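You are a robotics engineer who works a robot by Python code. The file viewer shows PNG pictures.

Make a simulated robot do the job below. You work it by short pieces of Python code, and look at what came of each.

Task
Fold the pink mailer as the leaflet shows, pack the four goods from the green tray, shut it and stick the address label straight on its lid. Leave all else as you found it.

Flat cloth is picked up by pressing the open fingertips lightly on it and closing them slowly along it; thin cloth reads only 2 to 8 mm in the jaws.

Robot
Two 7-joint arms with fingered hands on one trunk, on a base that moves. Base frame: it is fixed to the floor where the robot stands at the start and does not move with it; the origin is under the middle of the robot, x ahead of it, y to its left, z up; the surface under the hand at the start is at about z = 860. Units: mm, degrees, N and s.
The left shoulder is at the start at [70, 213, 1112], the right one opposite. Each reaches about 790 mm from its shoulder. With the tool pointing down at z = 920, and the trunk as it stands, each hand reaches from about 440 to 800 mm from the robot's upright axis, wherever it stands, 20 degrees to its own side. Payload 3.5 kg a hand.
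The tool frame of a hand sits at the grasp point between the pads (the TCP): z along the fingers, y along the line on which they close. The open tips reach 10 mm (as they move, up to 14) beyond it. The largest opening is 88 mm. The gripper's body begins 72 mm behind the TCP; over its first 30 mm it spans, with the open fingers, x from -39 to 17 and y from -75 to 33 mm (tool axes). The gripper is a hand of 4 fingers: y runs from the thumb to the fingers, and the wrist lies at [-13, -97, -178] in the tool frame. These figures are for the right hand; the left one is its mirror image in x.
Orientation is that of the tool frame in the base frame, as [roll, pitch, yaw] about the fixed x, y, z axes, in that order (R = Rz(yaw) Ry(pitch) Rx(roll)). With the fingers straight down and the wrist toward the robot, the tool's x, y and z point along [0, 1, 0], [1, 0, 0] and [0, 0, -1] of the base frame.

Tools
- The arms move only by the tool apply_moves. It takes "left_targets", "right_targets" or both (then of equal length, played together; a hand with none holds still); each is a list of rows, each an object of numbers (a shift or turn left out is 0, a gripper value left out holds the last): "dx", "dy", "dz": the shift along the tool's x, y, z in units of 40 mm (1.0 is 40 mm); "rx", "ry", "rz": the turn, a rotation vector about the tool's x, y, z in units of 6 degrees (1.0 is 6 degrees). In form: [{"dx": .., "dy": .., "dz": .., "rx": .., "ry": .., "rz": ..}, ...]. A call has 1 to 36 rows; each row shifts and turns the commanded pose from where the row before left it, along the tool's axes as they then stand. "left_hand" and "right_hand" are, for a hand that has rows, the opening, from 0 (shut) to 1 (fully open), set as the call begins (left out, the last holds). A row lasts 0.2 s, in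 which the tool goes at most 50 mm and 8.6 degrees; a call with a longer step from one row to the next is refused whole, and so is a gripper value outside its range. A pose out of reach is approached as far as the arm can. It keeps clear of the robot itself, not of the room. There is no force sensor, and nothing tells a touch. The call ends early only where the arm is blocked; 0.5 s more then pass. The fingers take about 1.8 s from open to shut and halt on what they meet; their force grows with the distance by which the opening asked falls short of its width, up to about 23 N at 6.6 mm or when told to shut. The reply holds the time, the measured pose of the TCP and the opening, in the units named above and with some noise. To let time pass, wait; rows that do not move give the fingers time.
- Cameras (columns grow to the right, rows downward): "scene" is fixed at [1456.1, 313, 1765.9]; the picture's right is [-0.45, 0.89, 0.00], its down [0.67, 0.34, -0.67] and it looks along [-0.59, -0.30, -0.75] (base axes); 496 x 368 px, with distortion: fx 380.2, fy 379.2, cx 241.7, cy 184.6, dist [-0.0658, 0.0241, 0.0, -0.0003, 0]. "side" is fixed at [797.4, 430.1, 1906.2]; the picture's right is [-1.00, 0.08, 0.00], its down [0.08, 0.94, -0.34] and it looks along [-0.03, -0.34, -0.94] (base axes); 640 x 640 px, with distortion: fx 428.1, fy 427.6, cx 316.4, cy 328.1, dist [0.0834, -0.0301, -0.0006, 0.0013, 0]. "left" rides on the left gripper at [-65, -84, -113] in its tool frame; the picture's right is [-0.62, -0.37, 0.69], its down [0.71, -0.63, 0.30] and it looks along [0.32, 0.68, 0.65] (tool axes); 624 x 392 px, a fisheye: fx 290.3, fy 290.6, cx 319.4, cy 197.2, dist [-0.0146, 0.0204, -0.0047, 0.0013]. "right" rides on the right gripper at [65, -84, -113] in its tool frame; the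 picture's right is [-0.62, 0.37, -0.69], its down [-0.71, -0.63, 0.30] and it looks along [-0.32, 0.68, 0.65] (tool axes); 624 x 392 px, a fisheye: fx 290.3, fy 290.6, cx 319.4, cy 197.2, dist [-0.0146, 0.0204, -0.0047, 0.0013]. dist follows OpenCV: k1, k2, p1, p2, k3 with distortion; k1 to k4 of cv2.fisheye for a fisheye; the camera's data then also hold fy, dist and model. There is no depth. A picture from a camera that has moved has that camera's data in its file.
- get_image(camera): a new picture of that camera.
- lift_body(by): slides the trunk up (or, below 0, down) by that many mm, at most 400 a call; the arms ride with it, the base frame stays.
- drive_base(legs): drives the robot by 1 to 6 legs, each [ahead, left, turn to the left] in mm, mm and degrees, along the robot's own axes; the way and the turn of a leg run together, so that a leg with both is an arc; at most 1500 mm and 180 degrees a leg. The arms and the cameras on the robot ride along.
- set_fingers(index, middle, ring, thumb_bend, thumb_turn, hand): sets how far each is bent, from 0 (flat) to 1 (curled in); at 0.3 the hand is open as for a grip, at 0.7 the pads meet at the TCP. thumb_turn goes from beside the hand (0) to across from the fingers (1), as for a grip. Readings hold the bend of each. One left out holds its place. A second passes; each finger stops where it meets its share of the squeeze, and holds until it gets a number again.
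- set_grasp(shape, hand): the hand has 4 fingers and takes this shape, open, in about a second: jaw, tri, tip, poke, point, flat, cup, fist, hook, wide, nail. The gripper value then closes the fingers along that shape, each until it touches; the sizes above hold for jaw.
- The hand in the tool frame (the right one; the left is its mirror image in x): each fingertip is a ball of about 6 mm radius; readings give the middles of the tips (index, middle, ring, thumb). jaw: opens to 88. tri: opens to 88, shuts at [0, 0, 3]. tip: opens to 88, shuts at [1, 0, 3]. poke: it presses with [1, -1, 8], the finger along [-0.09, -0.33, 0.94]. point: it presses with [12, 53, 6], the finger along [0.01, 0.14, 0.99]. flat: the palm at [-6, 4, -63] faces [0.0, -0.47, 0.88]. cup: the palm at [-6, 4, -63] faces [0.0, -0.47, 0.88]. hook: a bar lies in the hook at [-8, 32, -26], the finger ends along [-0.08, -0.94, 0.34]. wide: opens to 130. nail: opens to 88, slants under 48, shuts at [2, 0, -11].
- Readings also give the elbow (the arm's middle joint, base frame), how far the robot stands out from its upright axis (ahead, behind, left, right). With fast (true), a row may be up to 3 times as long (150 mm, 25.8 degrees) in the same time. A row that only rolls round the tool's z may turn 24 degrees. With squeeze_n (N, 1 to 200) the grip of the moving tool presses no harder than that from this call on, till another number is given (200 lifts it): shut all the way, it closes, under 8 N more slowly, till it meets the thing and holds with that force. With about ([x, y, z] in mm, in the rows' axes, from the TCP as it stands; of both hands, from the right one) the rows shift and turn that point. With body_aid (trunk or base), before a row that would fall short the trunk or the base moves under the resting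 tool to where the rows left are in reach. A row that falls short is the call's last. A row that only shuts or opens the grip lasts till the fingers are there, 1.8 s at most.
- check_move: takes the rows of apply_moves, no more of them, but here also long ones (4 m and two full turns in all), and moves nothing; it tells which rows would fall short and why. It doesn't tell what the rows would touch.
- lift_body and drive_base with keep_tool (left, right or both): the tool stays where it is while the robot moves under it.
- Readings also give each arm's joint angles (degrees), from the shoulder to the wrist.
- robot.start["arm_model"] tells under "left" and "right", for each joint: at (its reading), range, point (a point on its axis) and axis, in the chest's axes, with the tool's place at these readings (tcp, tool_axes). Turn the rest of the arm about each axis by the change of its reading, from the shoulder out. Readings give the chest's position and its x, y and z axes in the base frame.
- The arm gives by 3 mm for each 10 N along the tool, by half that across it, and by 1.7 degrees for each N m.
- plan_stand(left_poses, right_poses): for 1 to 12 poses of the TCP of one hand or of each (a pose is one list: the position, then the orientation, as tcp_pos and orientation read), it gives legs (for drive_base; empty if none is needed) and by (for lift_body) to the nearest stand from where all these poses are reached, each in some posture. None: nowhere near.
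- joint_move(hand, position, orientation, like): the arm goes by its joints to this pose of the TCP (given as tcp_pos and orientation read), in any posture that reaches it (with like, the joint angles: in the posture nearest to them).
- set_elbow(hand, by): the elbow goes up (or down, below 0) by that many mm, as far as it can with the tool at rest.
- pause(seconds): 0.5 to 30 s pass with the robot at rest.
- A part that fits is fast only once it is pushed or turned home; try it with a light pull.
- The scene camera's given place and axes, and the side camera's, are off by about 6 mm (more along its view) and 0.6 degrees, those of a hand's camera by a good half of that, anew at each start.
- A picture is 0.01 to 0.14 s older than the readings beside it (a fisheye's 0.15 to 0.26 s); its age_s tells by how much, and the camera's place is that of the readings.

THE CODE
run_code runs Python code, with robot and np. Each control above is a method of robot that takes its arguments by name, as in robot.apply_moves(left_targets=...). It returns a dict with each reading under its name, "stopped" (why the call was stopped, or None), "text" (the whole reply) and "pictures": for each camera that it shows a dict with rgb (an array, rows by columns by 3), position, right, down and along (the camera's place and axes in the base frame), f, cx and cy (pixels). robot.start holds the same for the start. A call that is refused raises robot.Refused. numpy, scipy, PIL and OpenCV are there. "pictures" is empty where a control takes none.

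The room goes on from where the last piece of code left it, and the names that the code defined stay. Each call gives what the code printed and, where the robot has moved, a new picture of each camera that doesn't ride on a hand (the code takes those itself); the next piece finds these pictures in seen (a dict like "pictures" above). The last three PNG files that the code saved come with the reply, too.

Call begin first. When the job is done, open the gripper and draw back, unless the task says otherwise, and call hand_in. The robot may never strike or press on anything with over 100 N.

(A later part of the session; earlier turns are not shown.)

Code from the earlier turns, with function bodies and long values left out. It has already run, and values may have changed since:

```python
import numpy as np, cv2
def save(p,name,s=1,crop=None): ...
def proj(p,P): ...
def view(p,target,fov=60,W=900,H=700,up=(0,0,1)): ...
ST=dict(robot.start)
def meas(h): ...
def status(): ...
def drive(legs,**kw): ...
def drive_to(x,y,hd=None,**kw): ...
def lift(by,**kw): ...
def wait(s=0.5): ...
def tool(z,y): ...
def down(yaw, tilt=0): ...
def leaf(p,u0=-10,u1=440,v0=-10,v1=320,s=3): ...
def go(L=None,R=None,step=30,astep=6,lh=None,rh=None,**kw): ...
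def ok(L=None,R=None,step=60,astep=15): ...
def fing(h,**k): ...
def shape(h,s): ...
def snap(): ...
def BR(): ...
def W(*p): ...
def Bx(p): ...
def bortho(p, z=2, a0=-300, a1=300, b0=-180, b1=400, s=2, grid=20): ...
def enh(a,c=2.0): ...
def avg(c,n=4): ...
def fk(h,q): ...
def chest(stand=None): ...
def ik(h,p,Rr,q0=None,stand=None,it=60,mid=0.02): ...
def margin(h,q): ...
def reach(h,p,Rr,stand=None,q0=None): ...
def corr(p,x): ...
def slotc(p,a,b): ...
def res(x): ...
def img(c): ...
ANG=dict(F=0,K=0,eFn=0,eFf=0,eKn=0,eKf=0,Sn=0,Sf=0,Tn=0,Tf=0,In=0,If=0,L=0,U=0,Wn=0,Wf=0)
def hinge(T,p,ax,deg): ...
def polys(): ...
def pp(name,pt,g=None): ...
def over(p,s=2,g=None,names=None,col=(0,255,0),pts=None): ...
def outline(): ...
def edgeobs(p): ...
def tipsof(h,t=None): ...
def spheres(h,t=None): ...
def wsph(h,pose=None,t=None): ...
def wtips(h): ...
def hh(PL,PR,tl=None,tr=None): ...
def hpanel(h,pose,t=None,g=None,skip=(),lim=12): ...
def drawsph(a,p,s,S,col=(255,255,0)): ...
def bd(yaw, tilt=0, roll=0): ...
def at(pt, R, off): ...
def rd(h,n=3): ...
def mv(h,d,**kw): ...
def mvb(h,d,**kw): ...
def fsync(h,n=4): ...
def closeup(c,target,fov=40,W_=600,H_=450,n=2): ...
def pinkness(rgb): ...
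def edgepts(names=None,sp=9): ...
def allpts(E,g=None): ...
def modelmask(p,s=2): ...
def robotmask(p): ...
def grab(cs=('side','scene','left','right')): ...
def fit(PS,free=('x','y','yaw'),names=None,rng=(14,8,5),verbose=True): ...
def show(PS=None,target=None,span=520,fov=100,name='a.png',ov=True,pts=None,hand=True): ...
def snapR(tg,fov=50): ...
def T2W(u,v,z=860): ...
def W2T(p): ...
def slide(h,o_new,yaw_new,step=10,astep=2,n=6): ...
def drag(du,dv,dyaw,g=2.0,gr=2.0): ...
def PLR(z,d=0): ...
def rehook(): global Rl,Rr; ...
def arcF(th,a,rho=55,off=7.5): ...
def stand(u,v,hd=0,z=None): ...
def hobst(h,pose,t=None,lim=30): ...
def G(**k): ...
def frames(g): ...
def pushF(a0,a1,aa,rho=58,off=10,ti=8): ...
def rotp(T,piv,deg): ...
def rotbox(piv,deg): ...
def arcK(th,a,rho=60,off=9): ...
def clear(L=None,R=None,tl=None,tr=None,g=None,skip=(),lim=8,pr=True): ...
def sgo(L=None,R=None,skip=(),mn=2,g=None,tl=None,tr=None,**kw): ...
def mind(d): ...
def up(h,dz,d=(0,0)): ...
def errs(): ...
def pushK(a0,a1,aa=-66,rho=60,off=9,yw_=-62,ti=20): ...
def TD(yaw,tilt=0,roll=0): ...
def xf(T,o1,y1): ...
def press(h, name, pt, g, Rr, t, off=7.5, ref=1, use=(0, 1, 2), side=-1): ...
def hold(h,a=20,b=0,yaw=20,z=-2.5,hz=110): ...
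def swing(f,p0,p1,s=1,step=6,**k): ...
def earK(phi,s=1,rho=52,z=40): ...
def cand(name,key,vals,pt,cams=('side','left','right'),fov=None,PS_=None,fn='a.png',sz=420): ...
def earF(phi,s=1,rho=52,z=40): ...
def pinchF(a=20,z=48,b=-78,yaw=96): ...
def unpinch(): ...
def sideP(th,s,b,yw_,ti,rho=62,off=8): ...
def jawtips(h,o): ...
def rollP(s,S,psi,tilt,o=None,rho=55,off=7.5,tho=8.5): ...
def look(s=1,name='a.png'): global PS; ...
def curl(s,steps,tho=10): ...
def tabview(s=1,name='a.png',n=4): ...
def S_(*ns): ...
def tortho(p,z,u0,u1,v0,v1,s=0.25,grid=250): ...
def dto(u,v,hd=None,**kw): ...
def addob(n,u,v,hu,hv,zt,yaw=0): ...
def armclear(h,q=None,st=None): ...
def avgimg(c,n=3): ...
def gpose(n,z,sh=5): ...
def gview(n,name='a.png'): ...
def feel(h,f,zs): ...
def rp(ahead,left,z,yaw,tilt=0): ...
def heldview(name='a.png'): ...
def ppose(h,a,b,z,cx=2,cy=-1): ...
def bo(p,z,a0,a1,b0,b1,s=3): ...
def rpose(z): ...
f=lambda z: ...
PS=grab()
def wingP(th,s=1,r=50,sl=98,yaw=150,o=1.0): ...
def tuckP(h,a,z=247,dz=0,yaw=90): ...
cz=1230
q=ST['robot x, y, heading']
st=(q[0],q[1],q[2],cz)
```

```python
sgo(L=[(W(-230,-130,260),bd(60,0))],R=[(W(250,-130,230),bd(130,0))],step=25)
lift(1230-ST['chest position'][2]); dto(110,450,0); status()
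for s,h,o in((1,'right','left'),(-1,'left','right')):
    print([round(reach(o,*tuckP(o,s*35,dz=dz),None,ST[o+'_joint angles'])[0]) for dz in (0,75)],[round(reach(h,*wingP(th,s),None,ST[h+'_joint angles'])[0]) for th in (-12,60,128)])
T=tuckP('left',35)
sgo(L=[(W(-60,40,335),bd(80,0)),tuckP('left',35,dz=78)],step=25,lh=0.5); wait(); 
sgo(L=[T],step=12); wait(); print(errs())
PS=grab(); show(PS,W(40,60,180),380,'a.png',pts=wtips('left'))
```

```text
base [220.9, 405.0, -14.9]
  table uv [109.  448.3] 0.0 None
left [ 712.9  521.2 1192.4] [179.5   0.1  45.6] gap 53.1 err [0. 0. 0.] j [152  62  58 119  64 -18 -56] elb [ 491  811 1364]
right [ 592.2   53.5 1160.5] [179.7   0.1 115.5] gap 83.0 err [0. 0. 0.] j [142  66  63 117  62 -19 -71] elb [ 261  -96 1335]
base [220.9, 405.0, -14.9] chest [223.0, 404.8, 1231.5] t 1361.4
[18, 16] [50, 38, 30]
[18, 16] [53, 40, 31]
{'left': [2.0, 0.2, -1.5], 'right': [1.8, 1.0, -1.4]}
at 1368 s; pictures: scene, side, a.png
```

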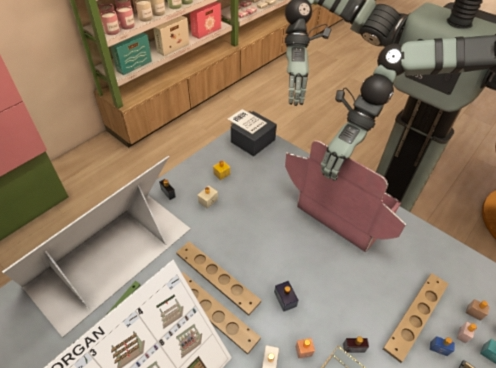

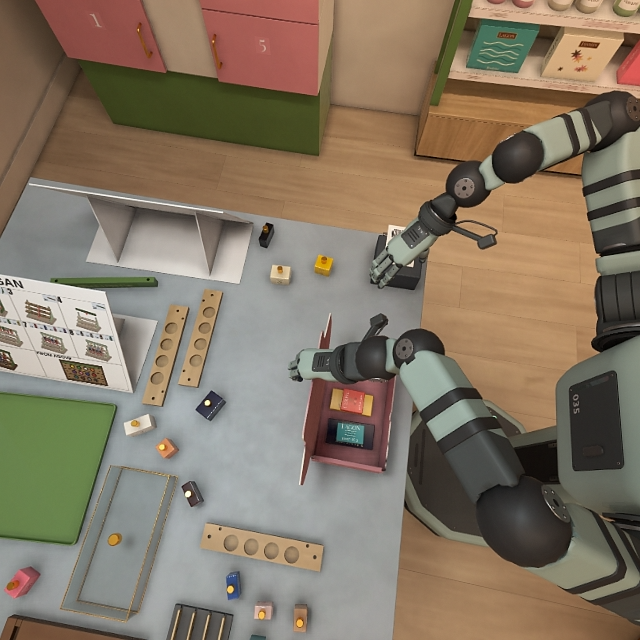

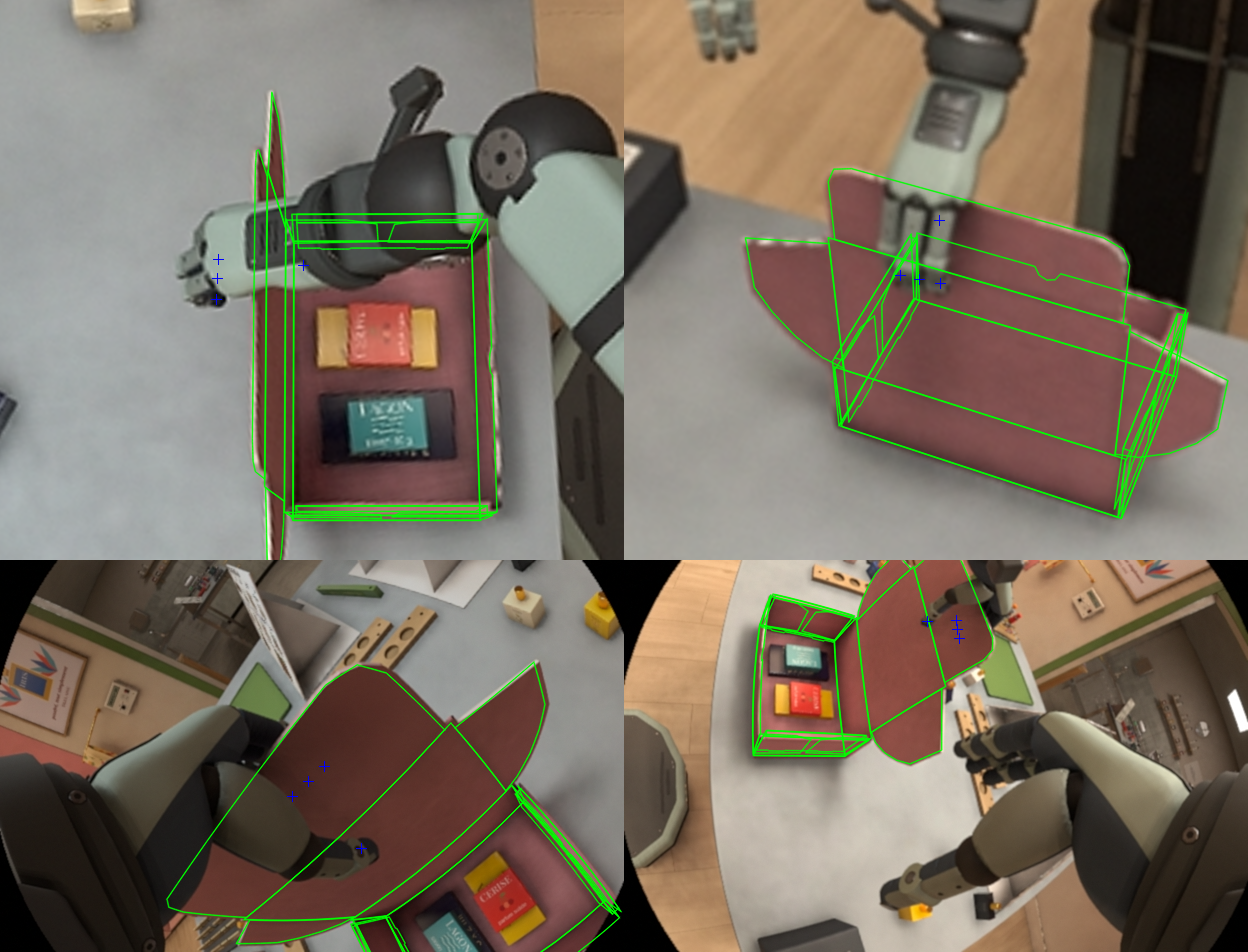

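```python
go(L=(None,None),lh=0,squeeze_n=200); wait(1); print(ST['left_finger_gap'],np.array(ST['left_fingertips']))
go(L=tuckP('left',35,dz=-2),step=2); wait(); print(errs())
P=wingP(-18)
sgo(R=[(P[0]+BR()@np.array([45,15,70.]),P[1]),(P[0]+BR()@np.array([25,10,0.]),P[1])],step=25); go(R=P,step=10); wait()
swing(wingP,-18,60,1,step=7); ANG['Wf']=60; print(errs())
PS=grab(); show(PS,W(40,60,180),380,'a.png',pts=wtips('right'))
```

```text
0.2 [[-5.1  2.   3.1]
 [10.   2.7  2.3]
 [24.1  1.9  1.3]
 [ 0.1 -8.4  2.2]]
{'left': [1.6, -1.0, -0.4], 'right': [1.8, 1.1, -1.4]}
{'left': [2.1, -0.5, -1.8], 'right': [5.5, 0.5, -1.1]}
at 1381 s; pictures: scene, side, a.png
```

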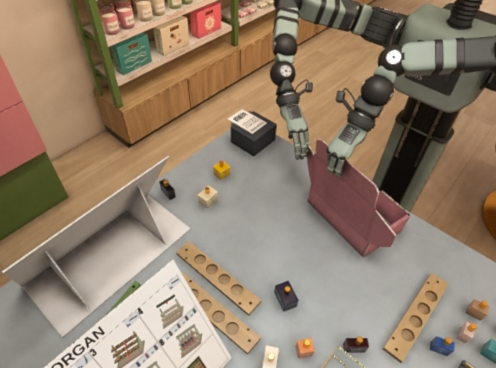

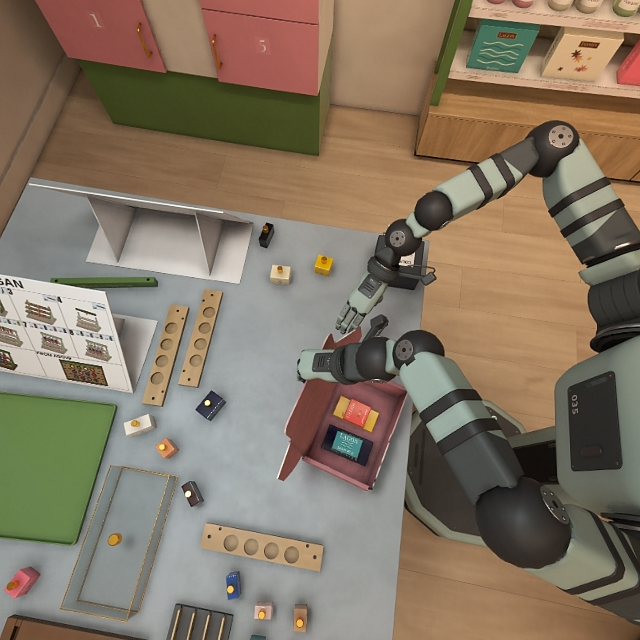

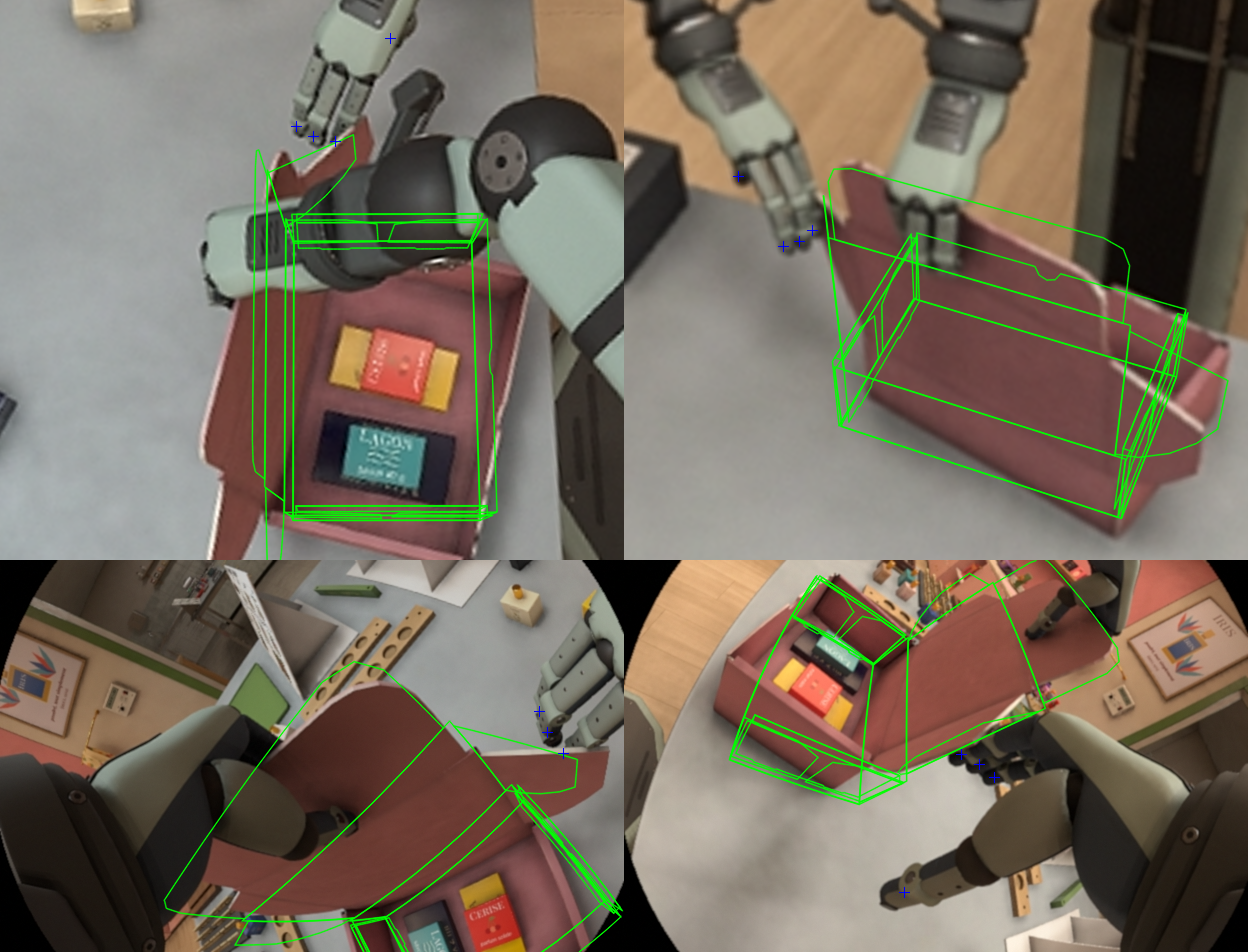

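```python
print(np.array(ST['left_fingertips']))
swing(wingP,60,-10,1,step=5); wait(1); ANG['Wf']=0
PS=grab(); show(PS,W(40,60,180),380,'a.png',pts=wtips('right')); print(errs(),np.array(ST['left_fingertips']))
```

```text
[[-3.9 -1.2  2.2]
 [ 9.1  3.5  1.6]
 [23.3  5.9  0.8]
 [ 0.1 -9.9  2.1]]
{'left': [2.4, -0.7, -1.5], 'right': [3.7, 0.1, -0.3]} [[-5.7  1.9  3. ]
 [10.4  2.9  1.7]
 [22.4  4.3 -1.1]
 [-1.9 -7.9  1.7]]
at 1388 s; pictures: scene, side, a.png
```

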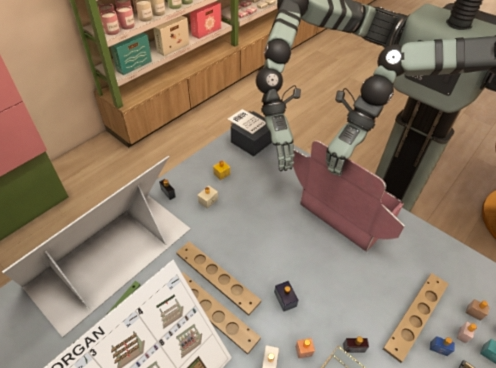

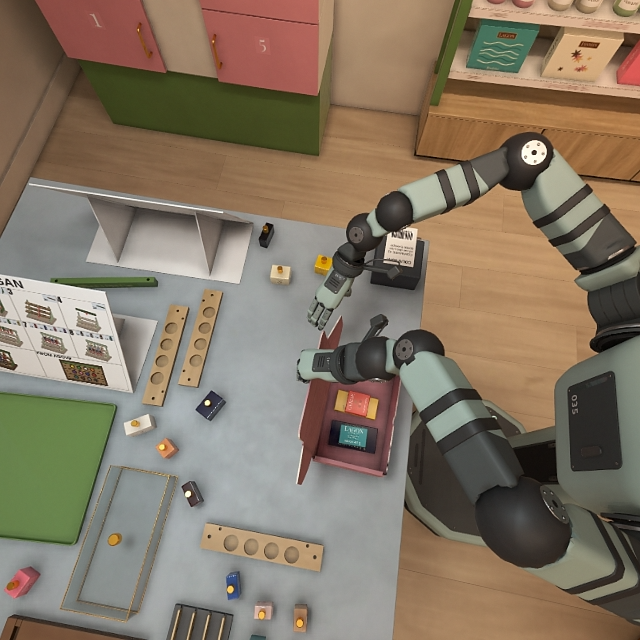

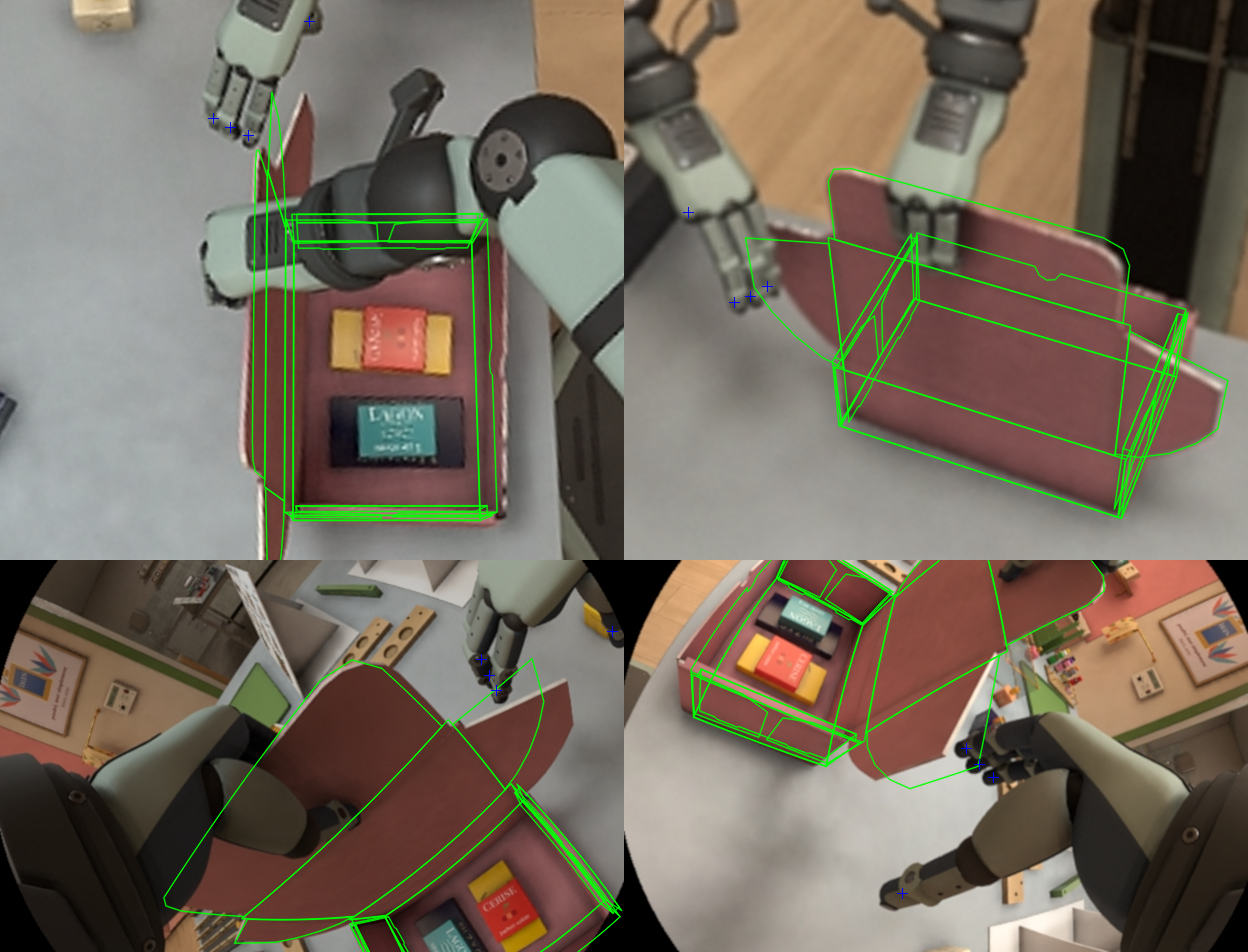

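```python
go(L=up('left',-3.5),step=2); wait(); print(errs(),np.array(ST['left_fingertips']))
ANG.update(Wf=15)
PS=grab(); fit(PS,free=('x','y','yaw','L','U','Wf','Wn'),rng=(14,9,6,4)); show(PS,W(40,60,180),380,'a.png',pts=wtips('right'))
print(Bx(wtips('left')))
```

```text
{'left': [2.9, -1.3, 3.4], 'right': [4.1, 1.2, -1.9]} [[-5.3  2.3  2.7]
 [ 8.5  2.5  1.6]
 [22.4  4.3 -1.1]
 [-0.3 -7.4  2.8]]
fit {'x': (684.2, 0.2), 'y': (283.5, 0.2), 'yaw': (-107.6, 0.1), 'L': (-2.8, 0.2), 'U': (-1.1, 0.9), 'Wf': (13.6, 0.8), 'Wn': (1.1, 0.7)} n [139, 162, 82, 131] med 0.57
[[ 36.8 107.8 242.2]
 [ 23.  107.5 243.3]
 [  9.  108.8 246. ]
 [ 32.1  98.  242.1]]
at 1392 s; pictures: scene, side, a.png
```

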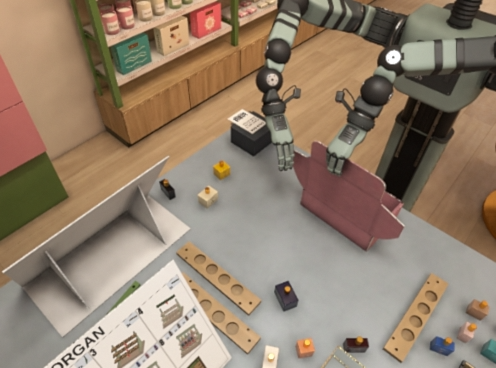

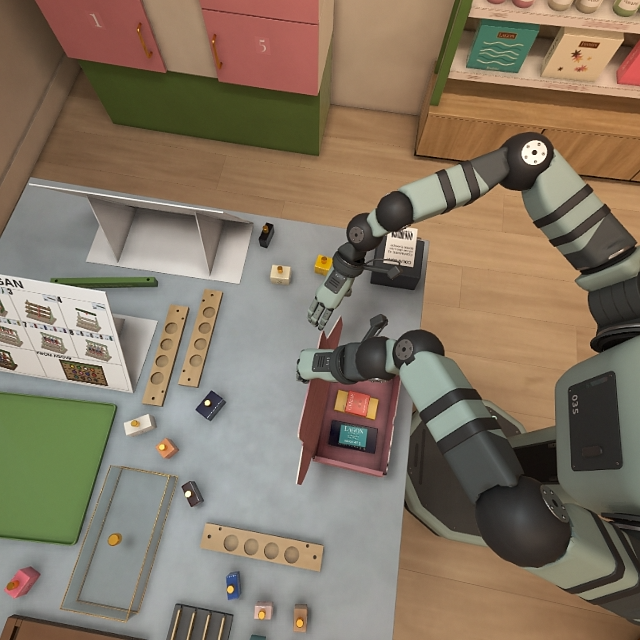

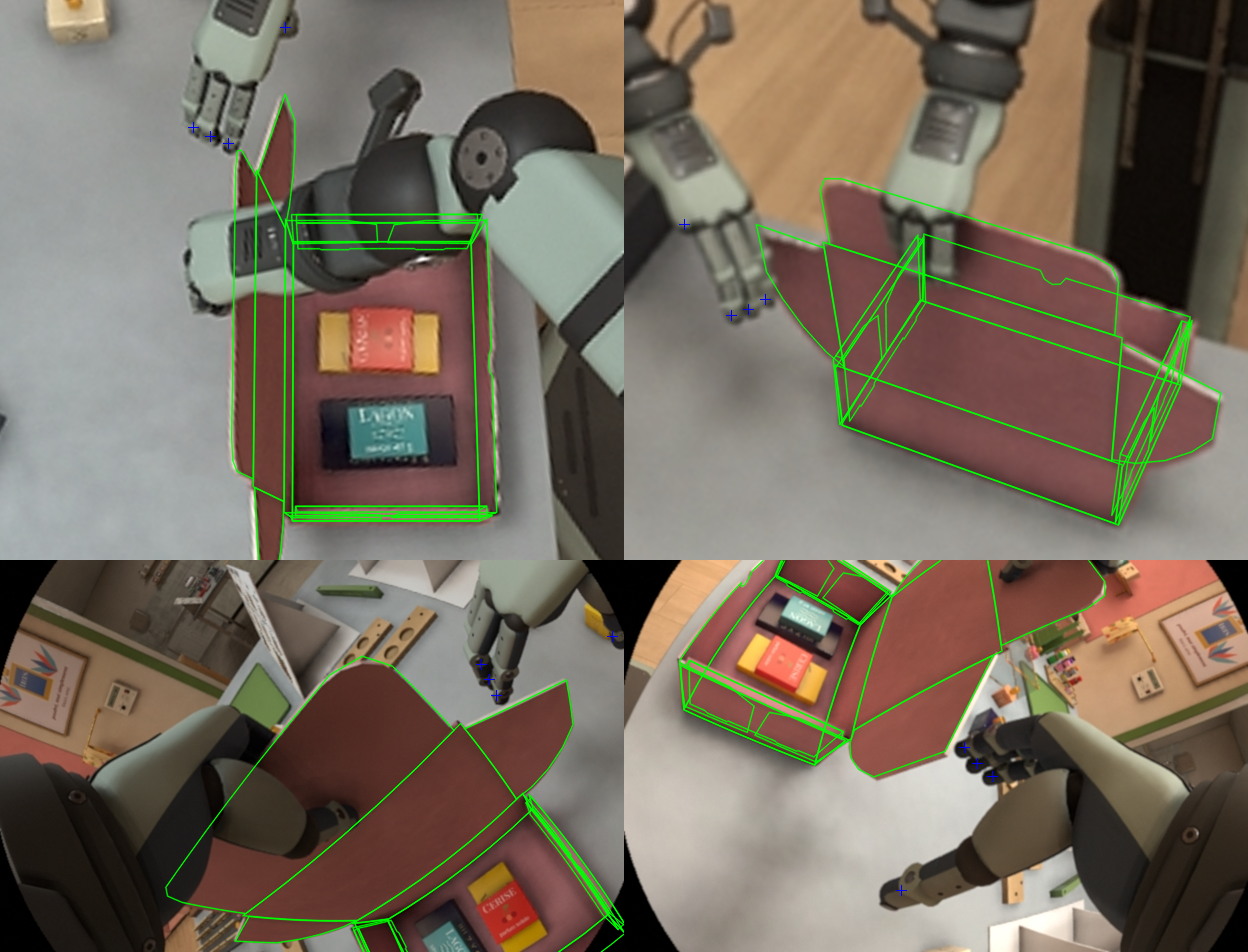

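```python
def wstep(s,t0,t1,r=53):
    n='Wf' if s>0 else 'Wn'; h='right' if s>0 else 'left'; global PS
    swing(wingP,t0,t1,s,step=6,r=r); ANG[n]=t1-4; print(errs())
    PS=grab(); fit(PS,free=('x','y','yaw','L','U',n),rng=(14,9,6,4)); show(PS,W(s*40,60,180),380,'a.png',pts=wtips(h))
wstep(1,-10,50)
```

```text
{'left': [0.9, -1.5, 2.3], 'right': [2.1, 0.8, -1.0]}
fit {'x': (684.0, 0.2), 'y': (290.5, 0.2), 'yaw': (-110.4, 0.1), 'L': (-4.1, 0.2), 'U': (-1.3, 0.9), 'Wf': (41.9, 0.5)} n [147, 168, 77, 154] med 0.46
at 1398 s; pictures: scene, side, a.png
```

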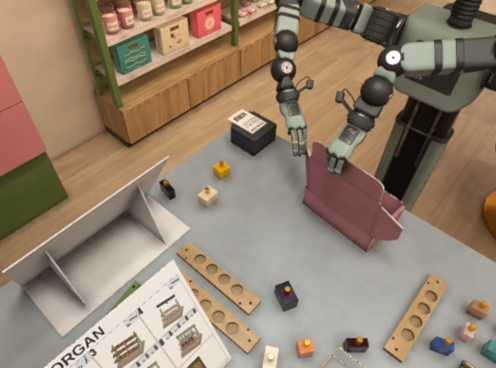

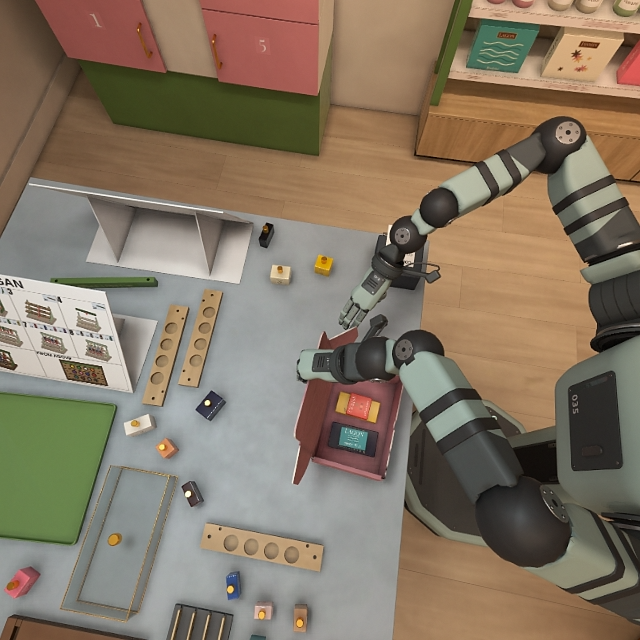

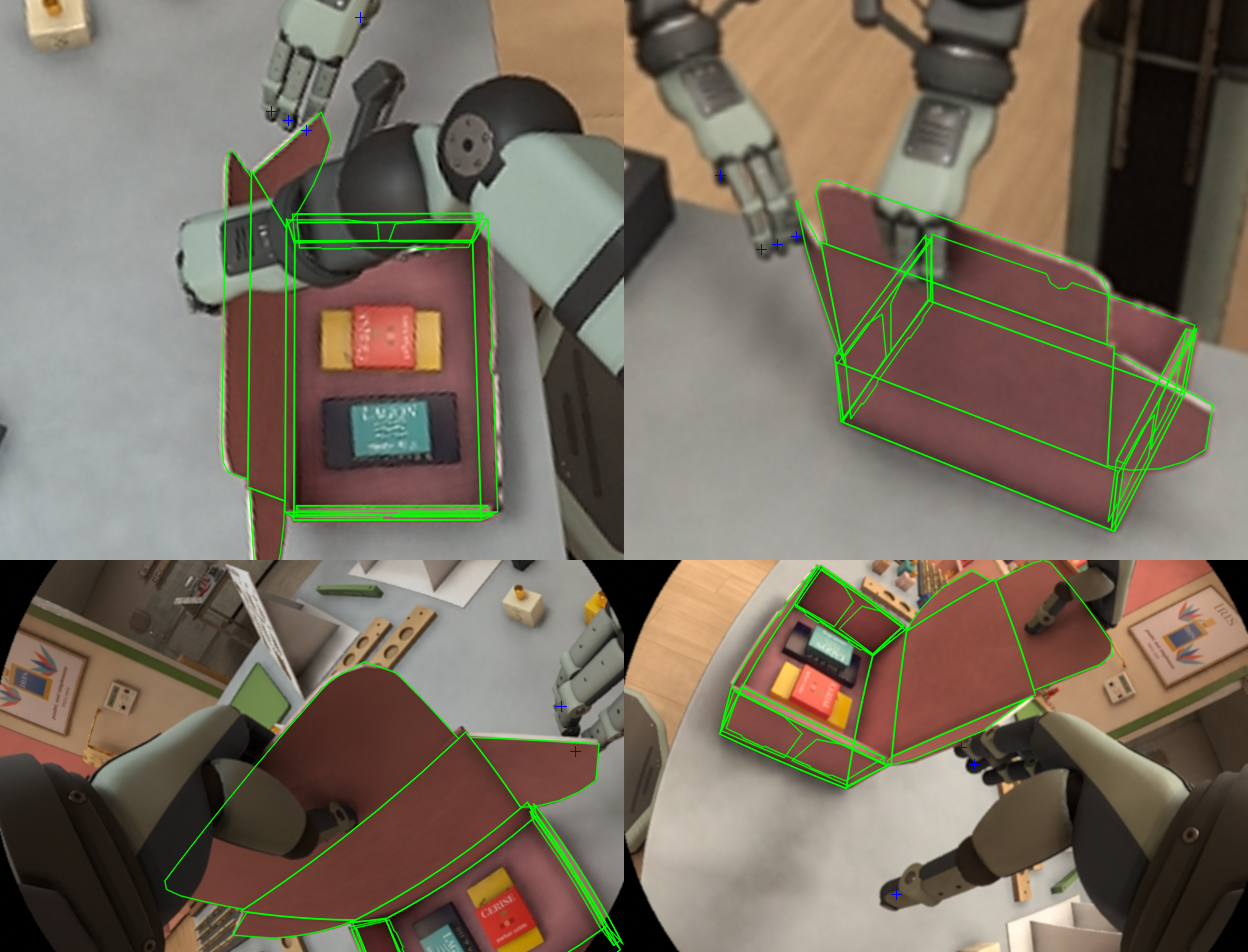

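```python
go(L=up('left',-1),step=2)
wstep(1,42,70,48); wstep(1,ANG['Wf'],95,48)
```

```text
{'left': [0.9, -1.4, 3.2], 'right': [1.0, -0.6, -2.0]}
fit {'x': (682.6, 0.2), 'y': (290.2, 0.2), 'yaw': (-110.6, 0.1), 'L': (-4.4, 0.3), 'U': (-1.0, 1.0), 'Wf': (71.9, 0.8)} n [132, 173, 69, 205] med 0.46
{'left': [0.7, -1.4, 3.2], 'right': [2.0, -0.0, -0.3]}
fit {'x': (683.7, 0.3), 'y': (291.2, 0.2), 'yaw': (-110.3, 0.1), 'L': (-3.8, 0.3), 'U': (-1.9, 1.0), 'Wf': (104.1, 4.2)} n [154, 177, 61, 146] med 0.56
at 1402 s; pictures: scene, side, a.png
```

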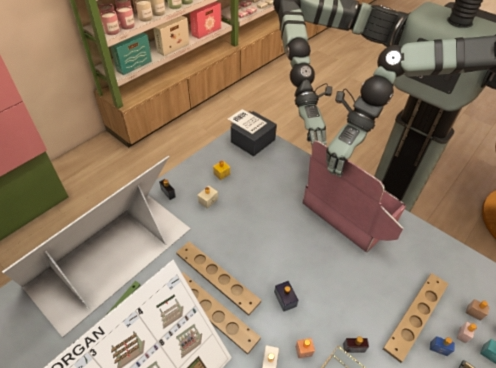

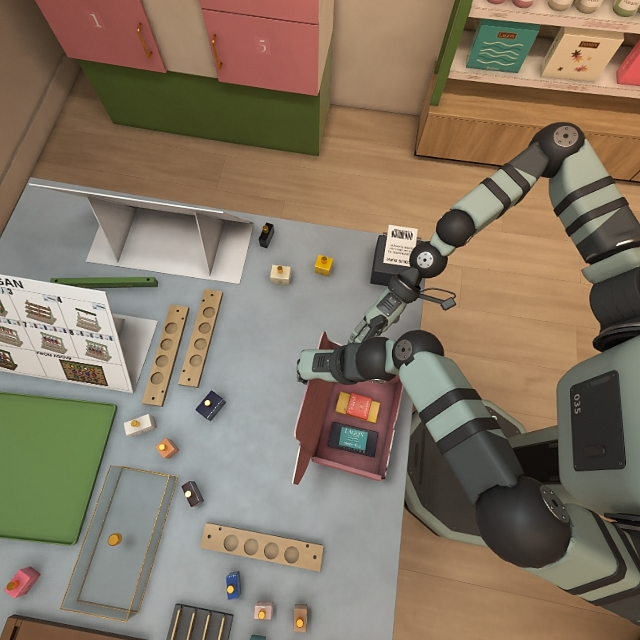

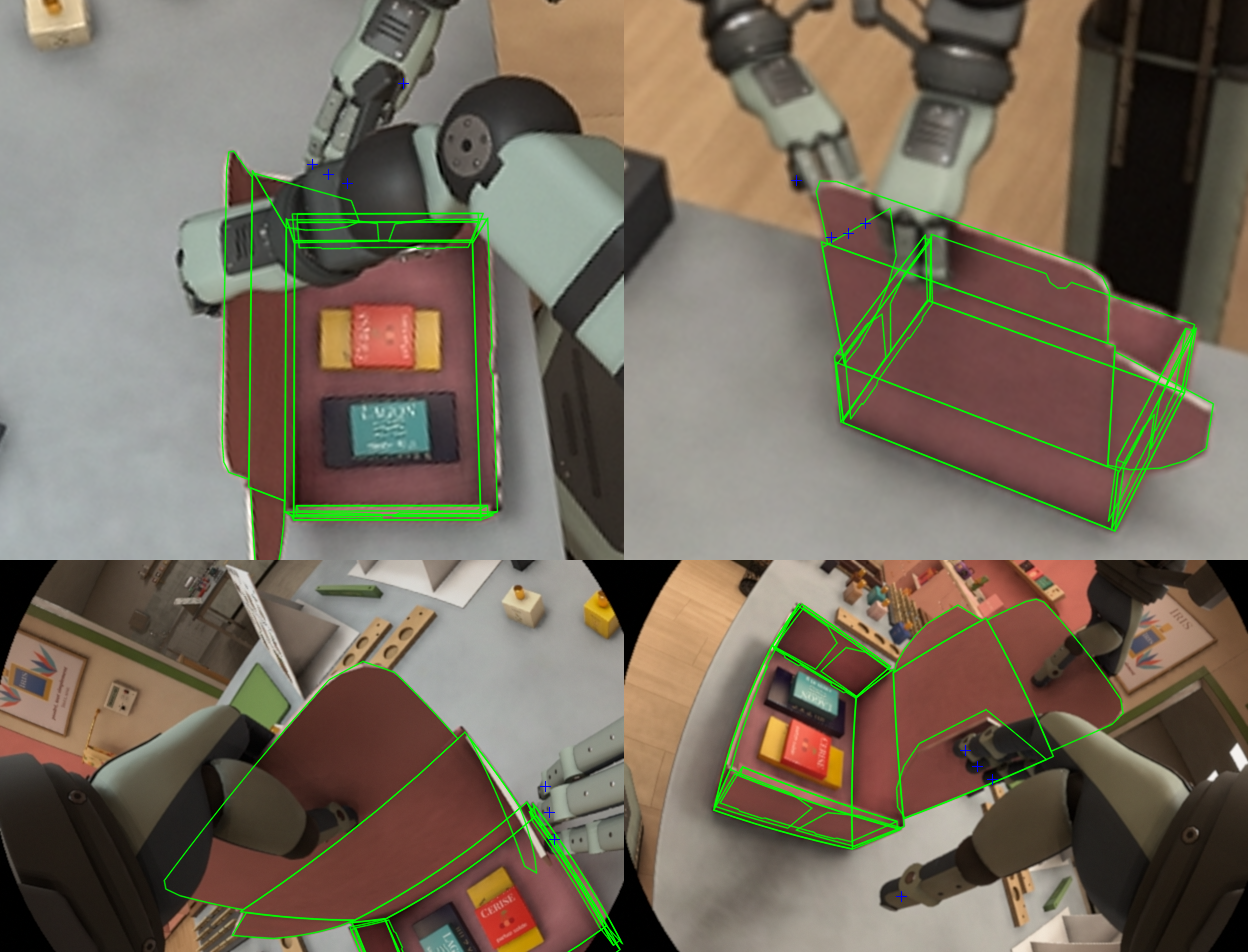

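```python
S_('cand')
swing(wingP,95,122,1,step=6,r=48); wait(0.5); ANG['Wf']=122; print(errs())
def wview(s,vals,name='a.png',cams=('left','right','side')):
    n='Wf' if s>0 else 'Wn'; ims=[]; tg=W(pp(n,(s*135,250)))
    for c in cams:
        p=avgimg(c,2); v=view(p,tg,np.degrees(2*np.arctan(75/np.linalg.norm(p['position']-tg))),440,560,up=BR()[:,1] if c=='side' else (0,0,1)); a=enh(v['rgb']).copy()
        for x,col in zip(vals,((0,255,0),(255,255,0),(0,255,255),(255,0,255))):
            X=W(pp(n,polys()[n],G(**{n:x})))
            for q in X[2:6]: cv2.drawMarker(a,tuple(np.round(proj(v,q)).astype(int).tolist()),col,cv2.MARKER_CROSS,7,1)
        ims.append(a)
    save(np.hstack(ims),name)
wview(1,(110,120,130),'b.png')
swing(wingP,122,65,1,step=8,r=48); wait(1); ANG['Wf']=88
wview(1,(80,90,100))
```

```text
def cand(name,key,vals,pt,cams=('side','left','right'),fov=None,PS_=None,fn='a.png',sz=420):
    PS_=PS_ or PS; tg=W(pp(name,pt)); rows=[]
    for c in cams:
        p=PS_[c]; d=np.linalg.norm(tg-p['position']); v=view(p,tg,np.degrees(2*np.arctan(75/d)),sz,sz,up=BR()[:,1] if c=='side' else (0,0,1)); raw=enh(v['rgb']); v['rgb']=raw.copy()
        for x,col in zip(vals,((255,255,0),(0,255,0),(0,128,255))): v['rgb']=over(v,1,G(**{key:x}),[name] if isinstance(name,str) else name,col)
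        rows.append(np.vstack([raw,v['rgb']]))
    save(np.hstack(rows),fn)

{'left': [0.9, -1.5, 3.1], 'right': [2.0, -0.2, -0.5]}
at 1409 s; pictures: scene, side, b.png, a.png
```

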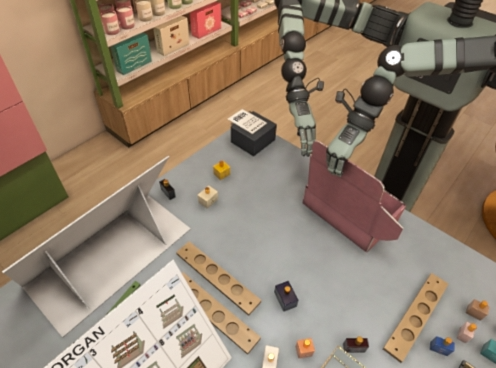

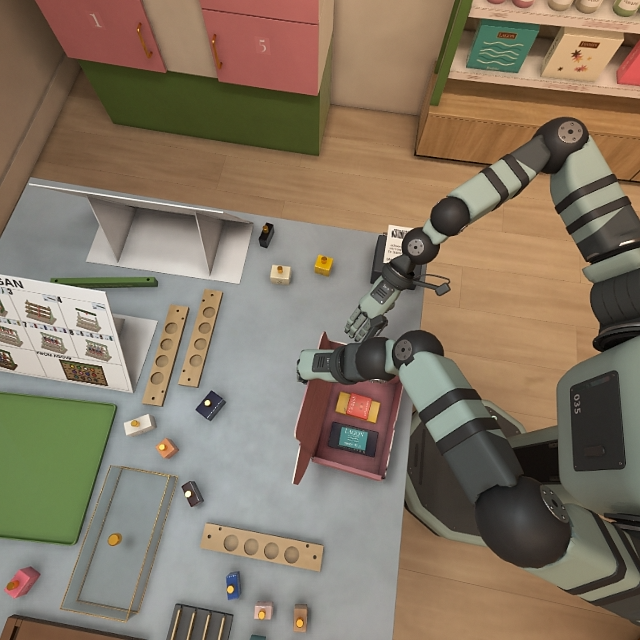

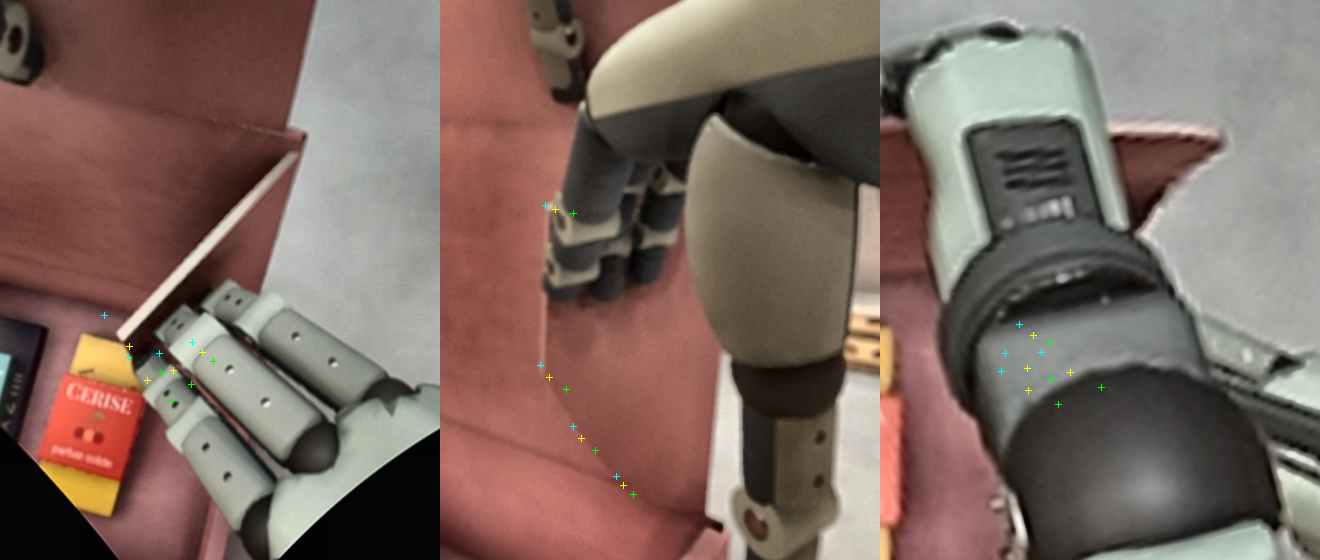

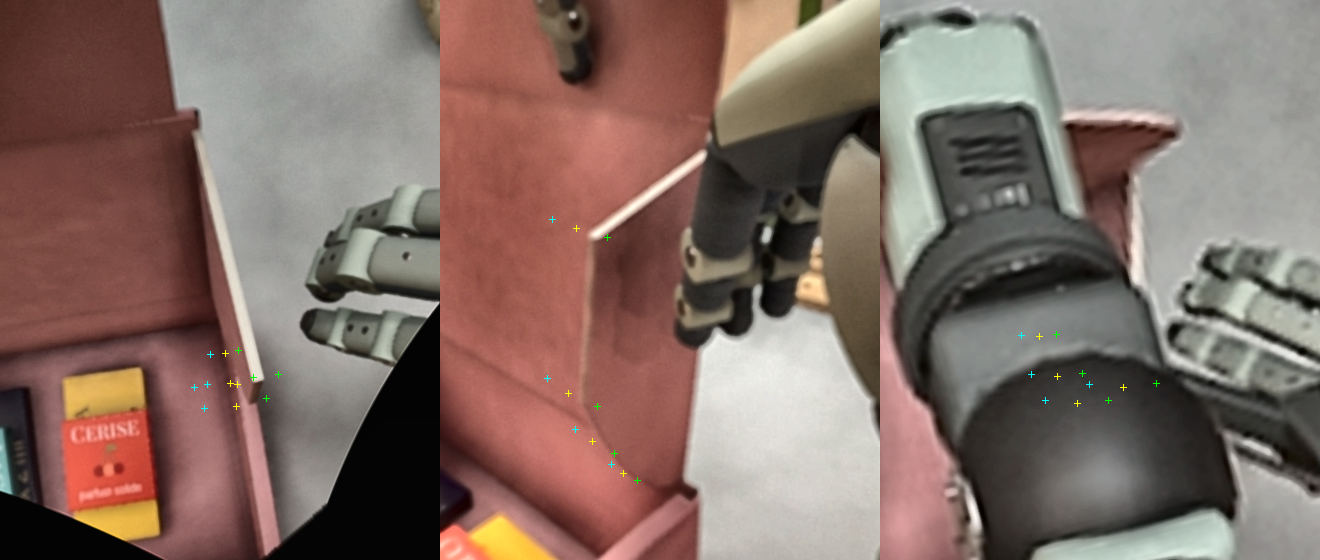

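```python
swing(wingP,65,131,1,step=6,r=48); wait(0.7); print(errs()); ANG['Wf']=130; wview(1,(120,130,140),'b.png')
swing(wingP,131,65,1,step=8,r=48); wait(2); ANG['Wf']=92
wview(1,(80,90,100))
```

```text
{'left': [1.1, -1.3, 3.1], 'right': [1.7, 0.5, -2.6]}
at 1421 s; pictures: scene, side, b.png, a.png
```

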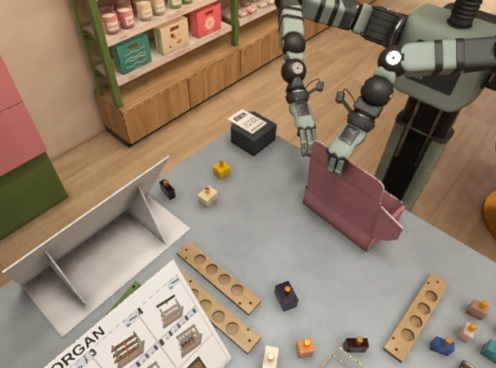

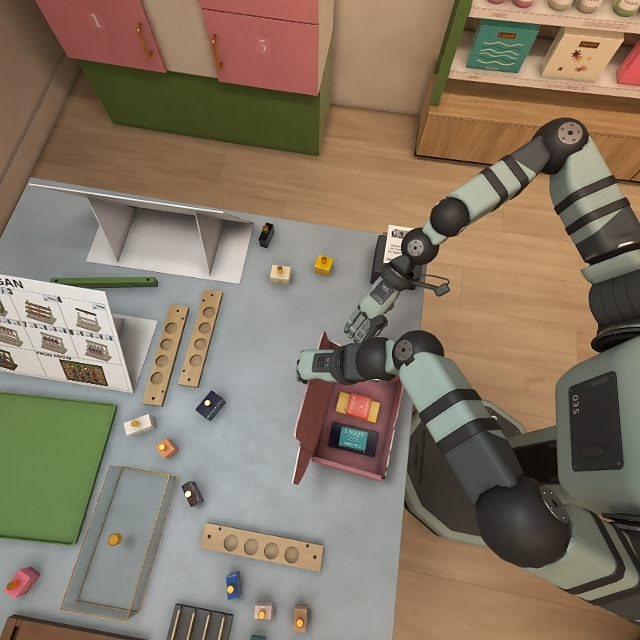

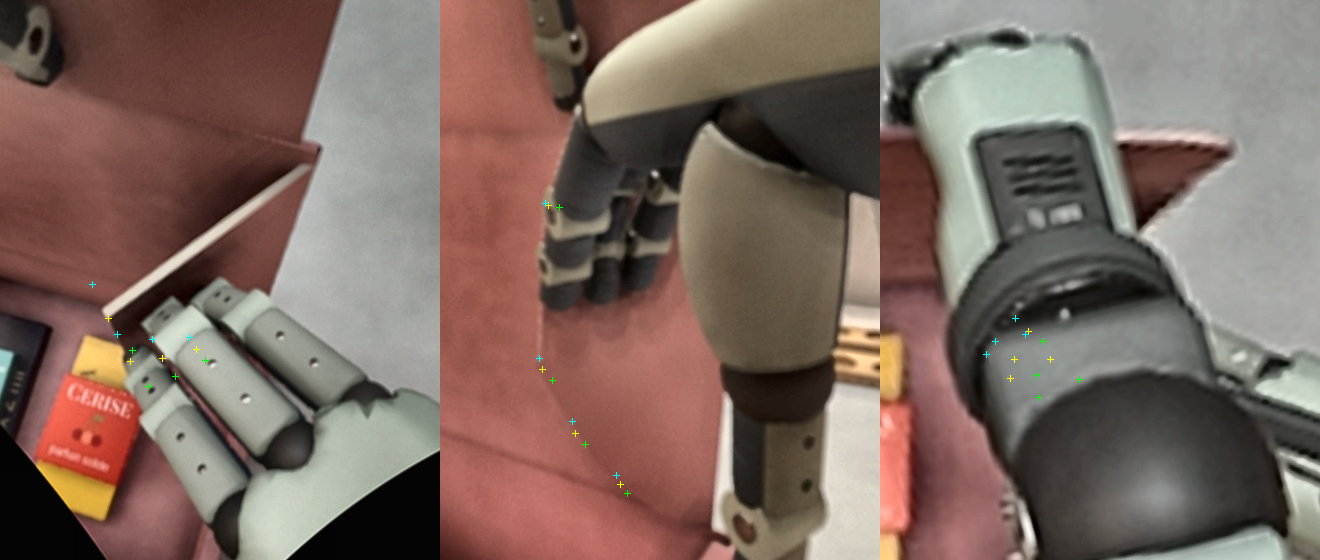

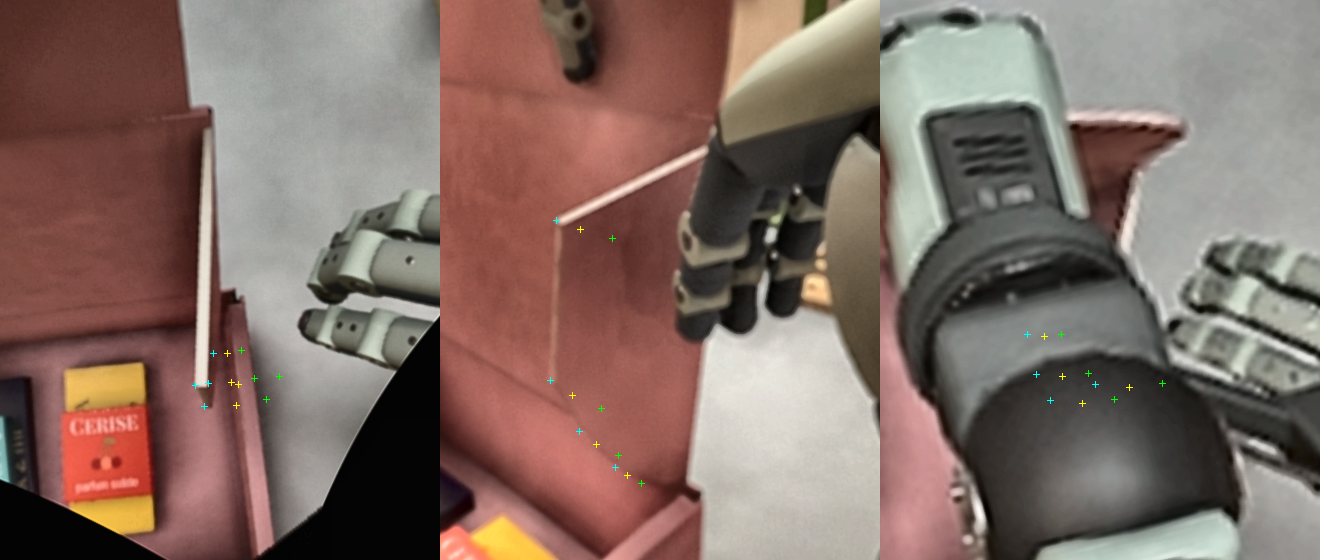

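```python
ANG['Wf']=98.5
sgo(R=[up('right',40,(70,-20))],step=20); sgo(R=[(W(250,-100,260),bd(130,0))],step=25)
go(L=up('left',5),step=2); go(L=(None,None),lh=0.5); wait(1); go(L=up('left',85),step=15)
sgo(L=[(W(-120,20,335),bd(70,0)),(W(-250,-60,250),bd(45,0))],step=25,lh=1.0); wait(1)
ANG.update(L=0,U=0); PS=grab(); fit(PS,free=('x','y','yaw','L','U','Wn','Wf'),rng=(12,8,5,4)); show(PS,W(0,60,150),400,'a.png')
```

```text
fit {'x': (684.4, 0.2), 'y': (292.3, 0.2), 'yaw': (-110.7, 0.1), 'L': (-1.9, 0.3), 'U': (0.5, 1.0), 'Wn': (-0.5, 1.2), 'Wf': (100.2, 1.2)} n [194, 200, 192, 193] med 0.41
at 1437 s; pictures: scene, side, a.png
```

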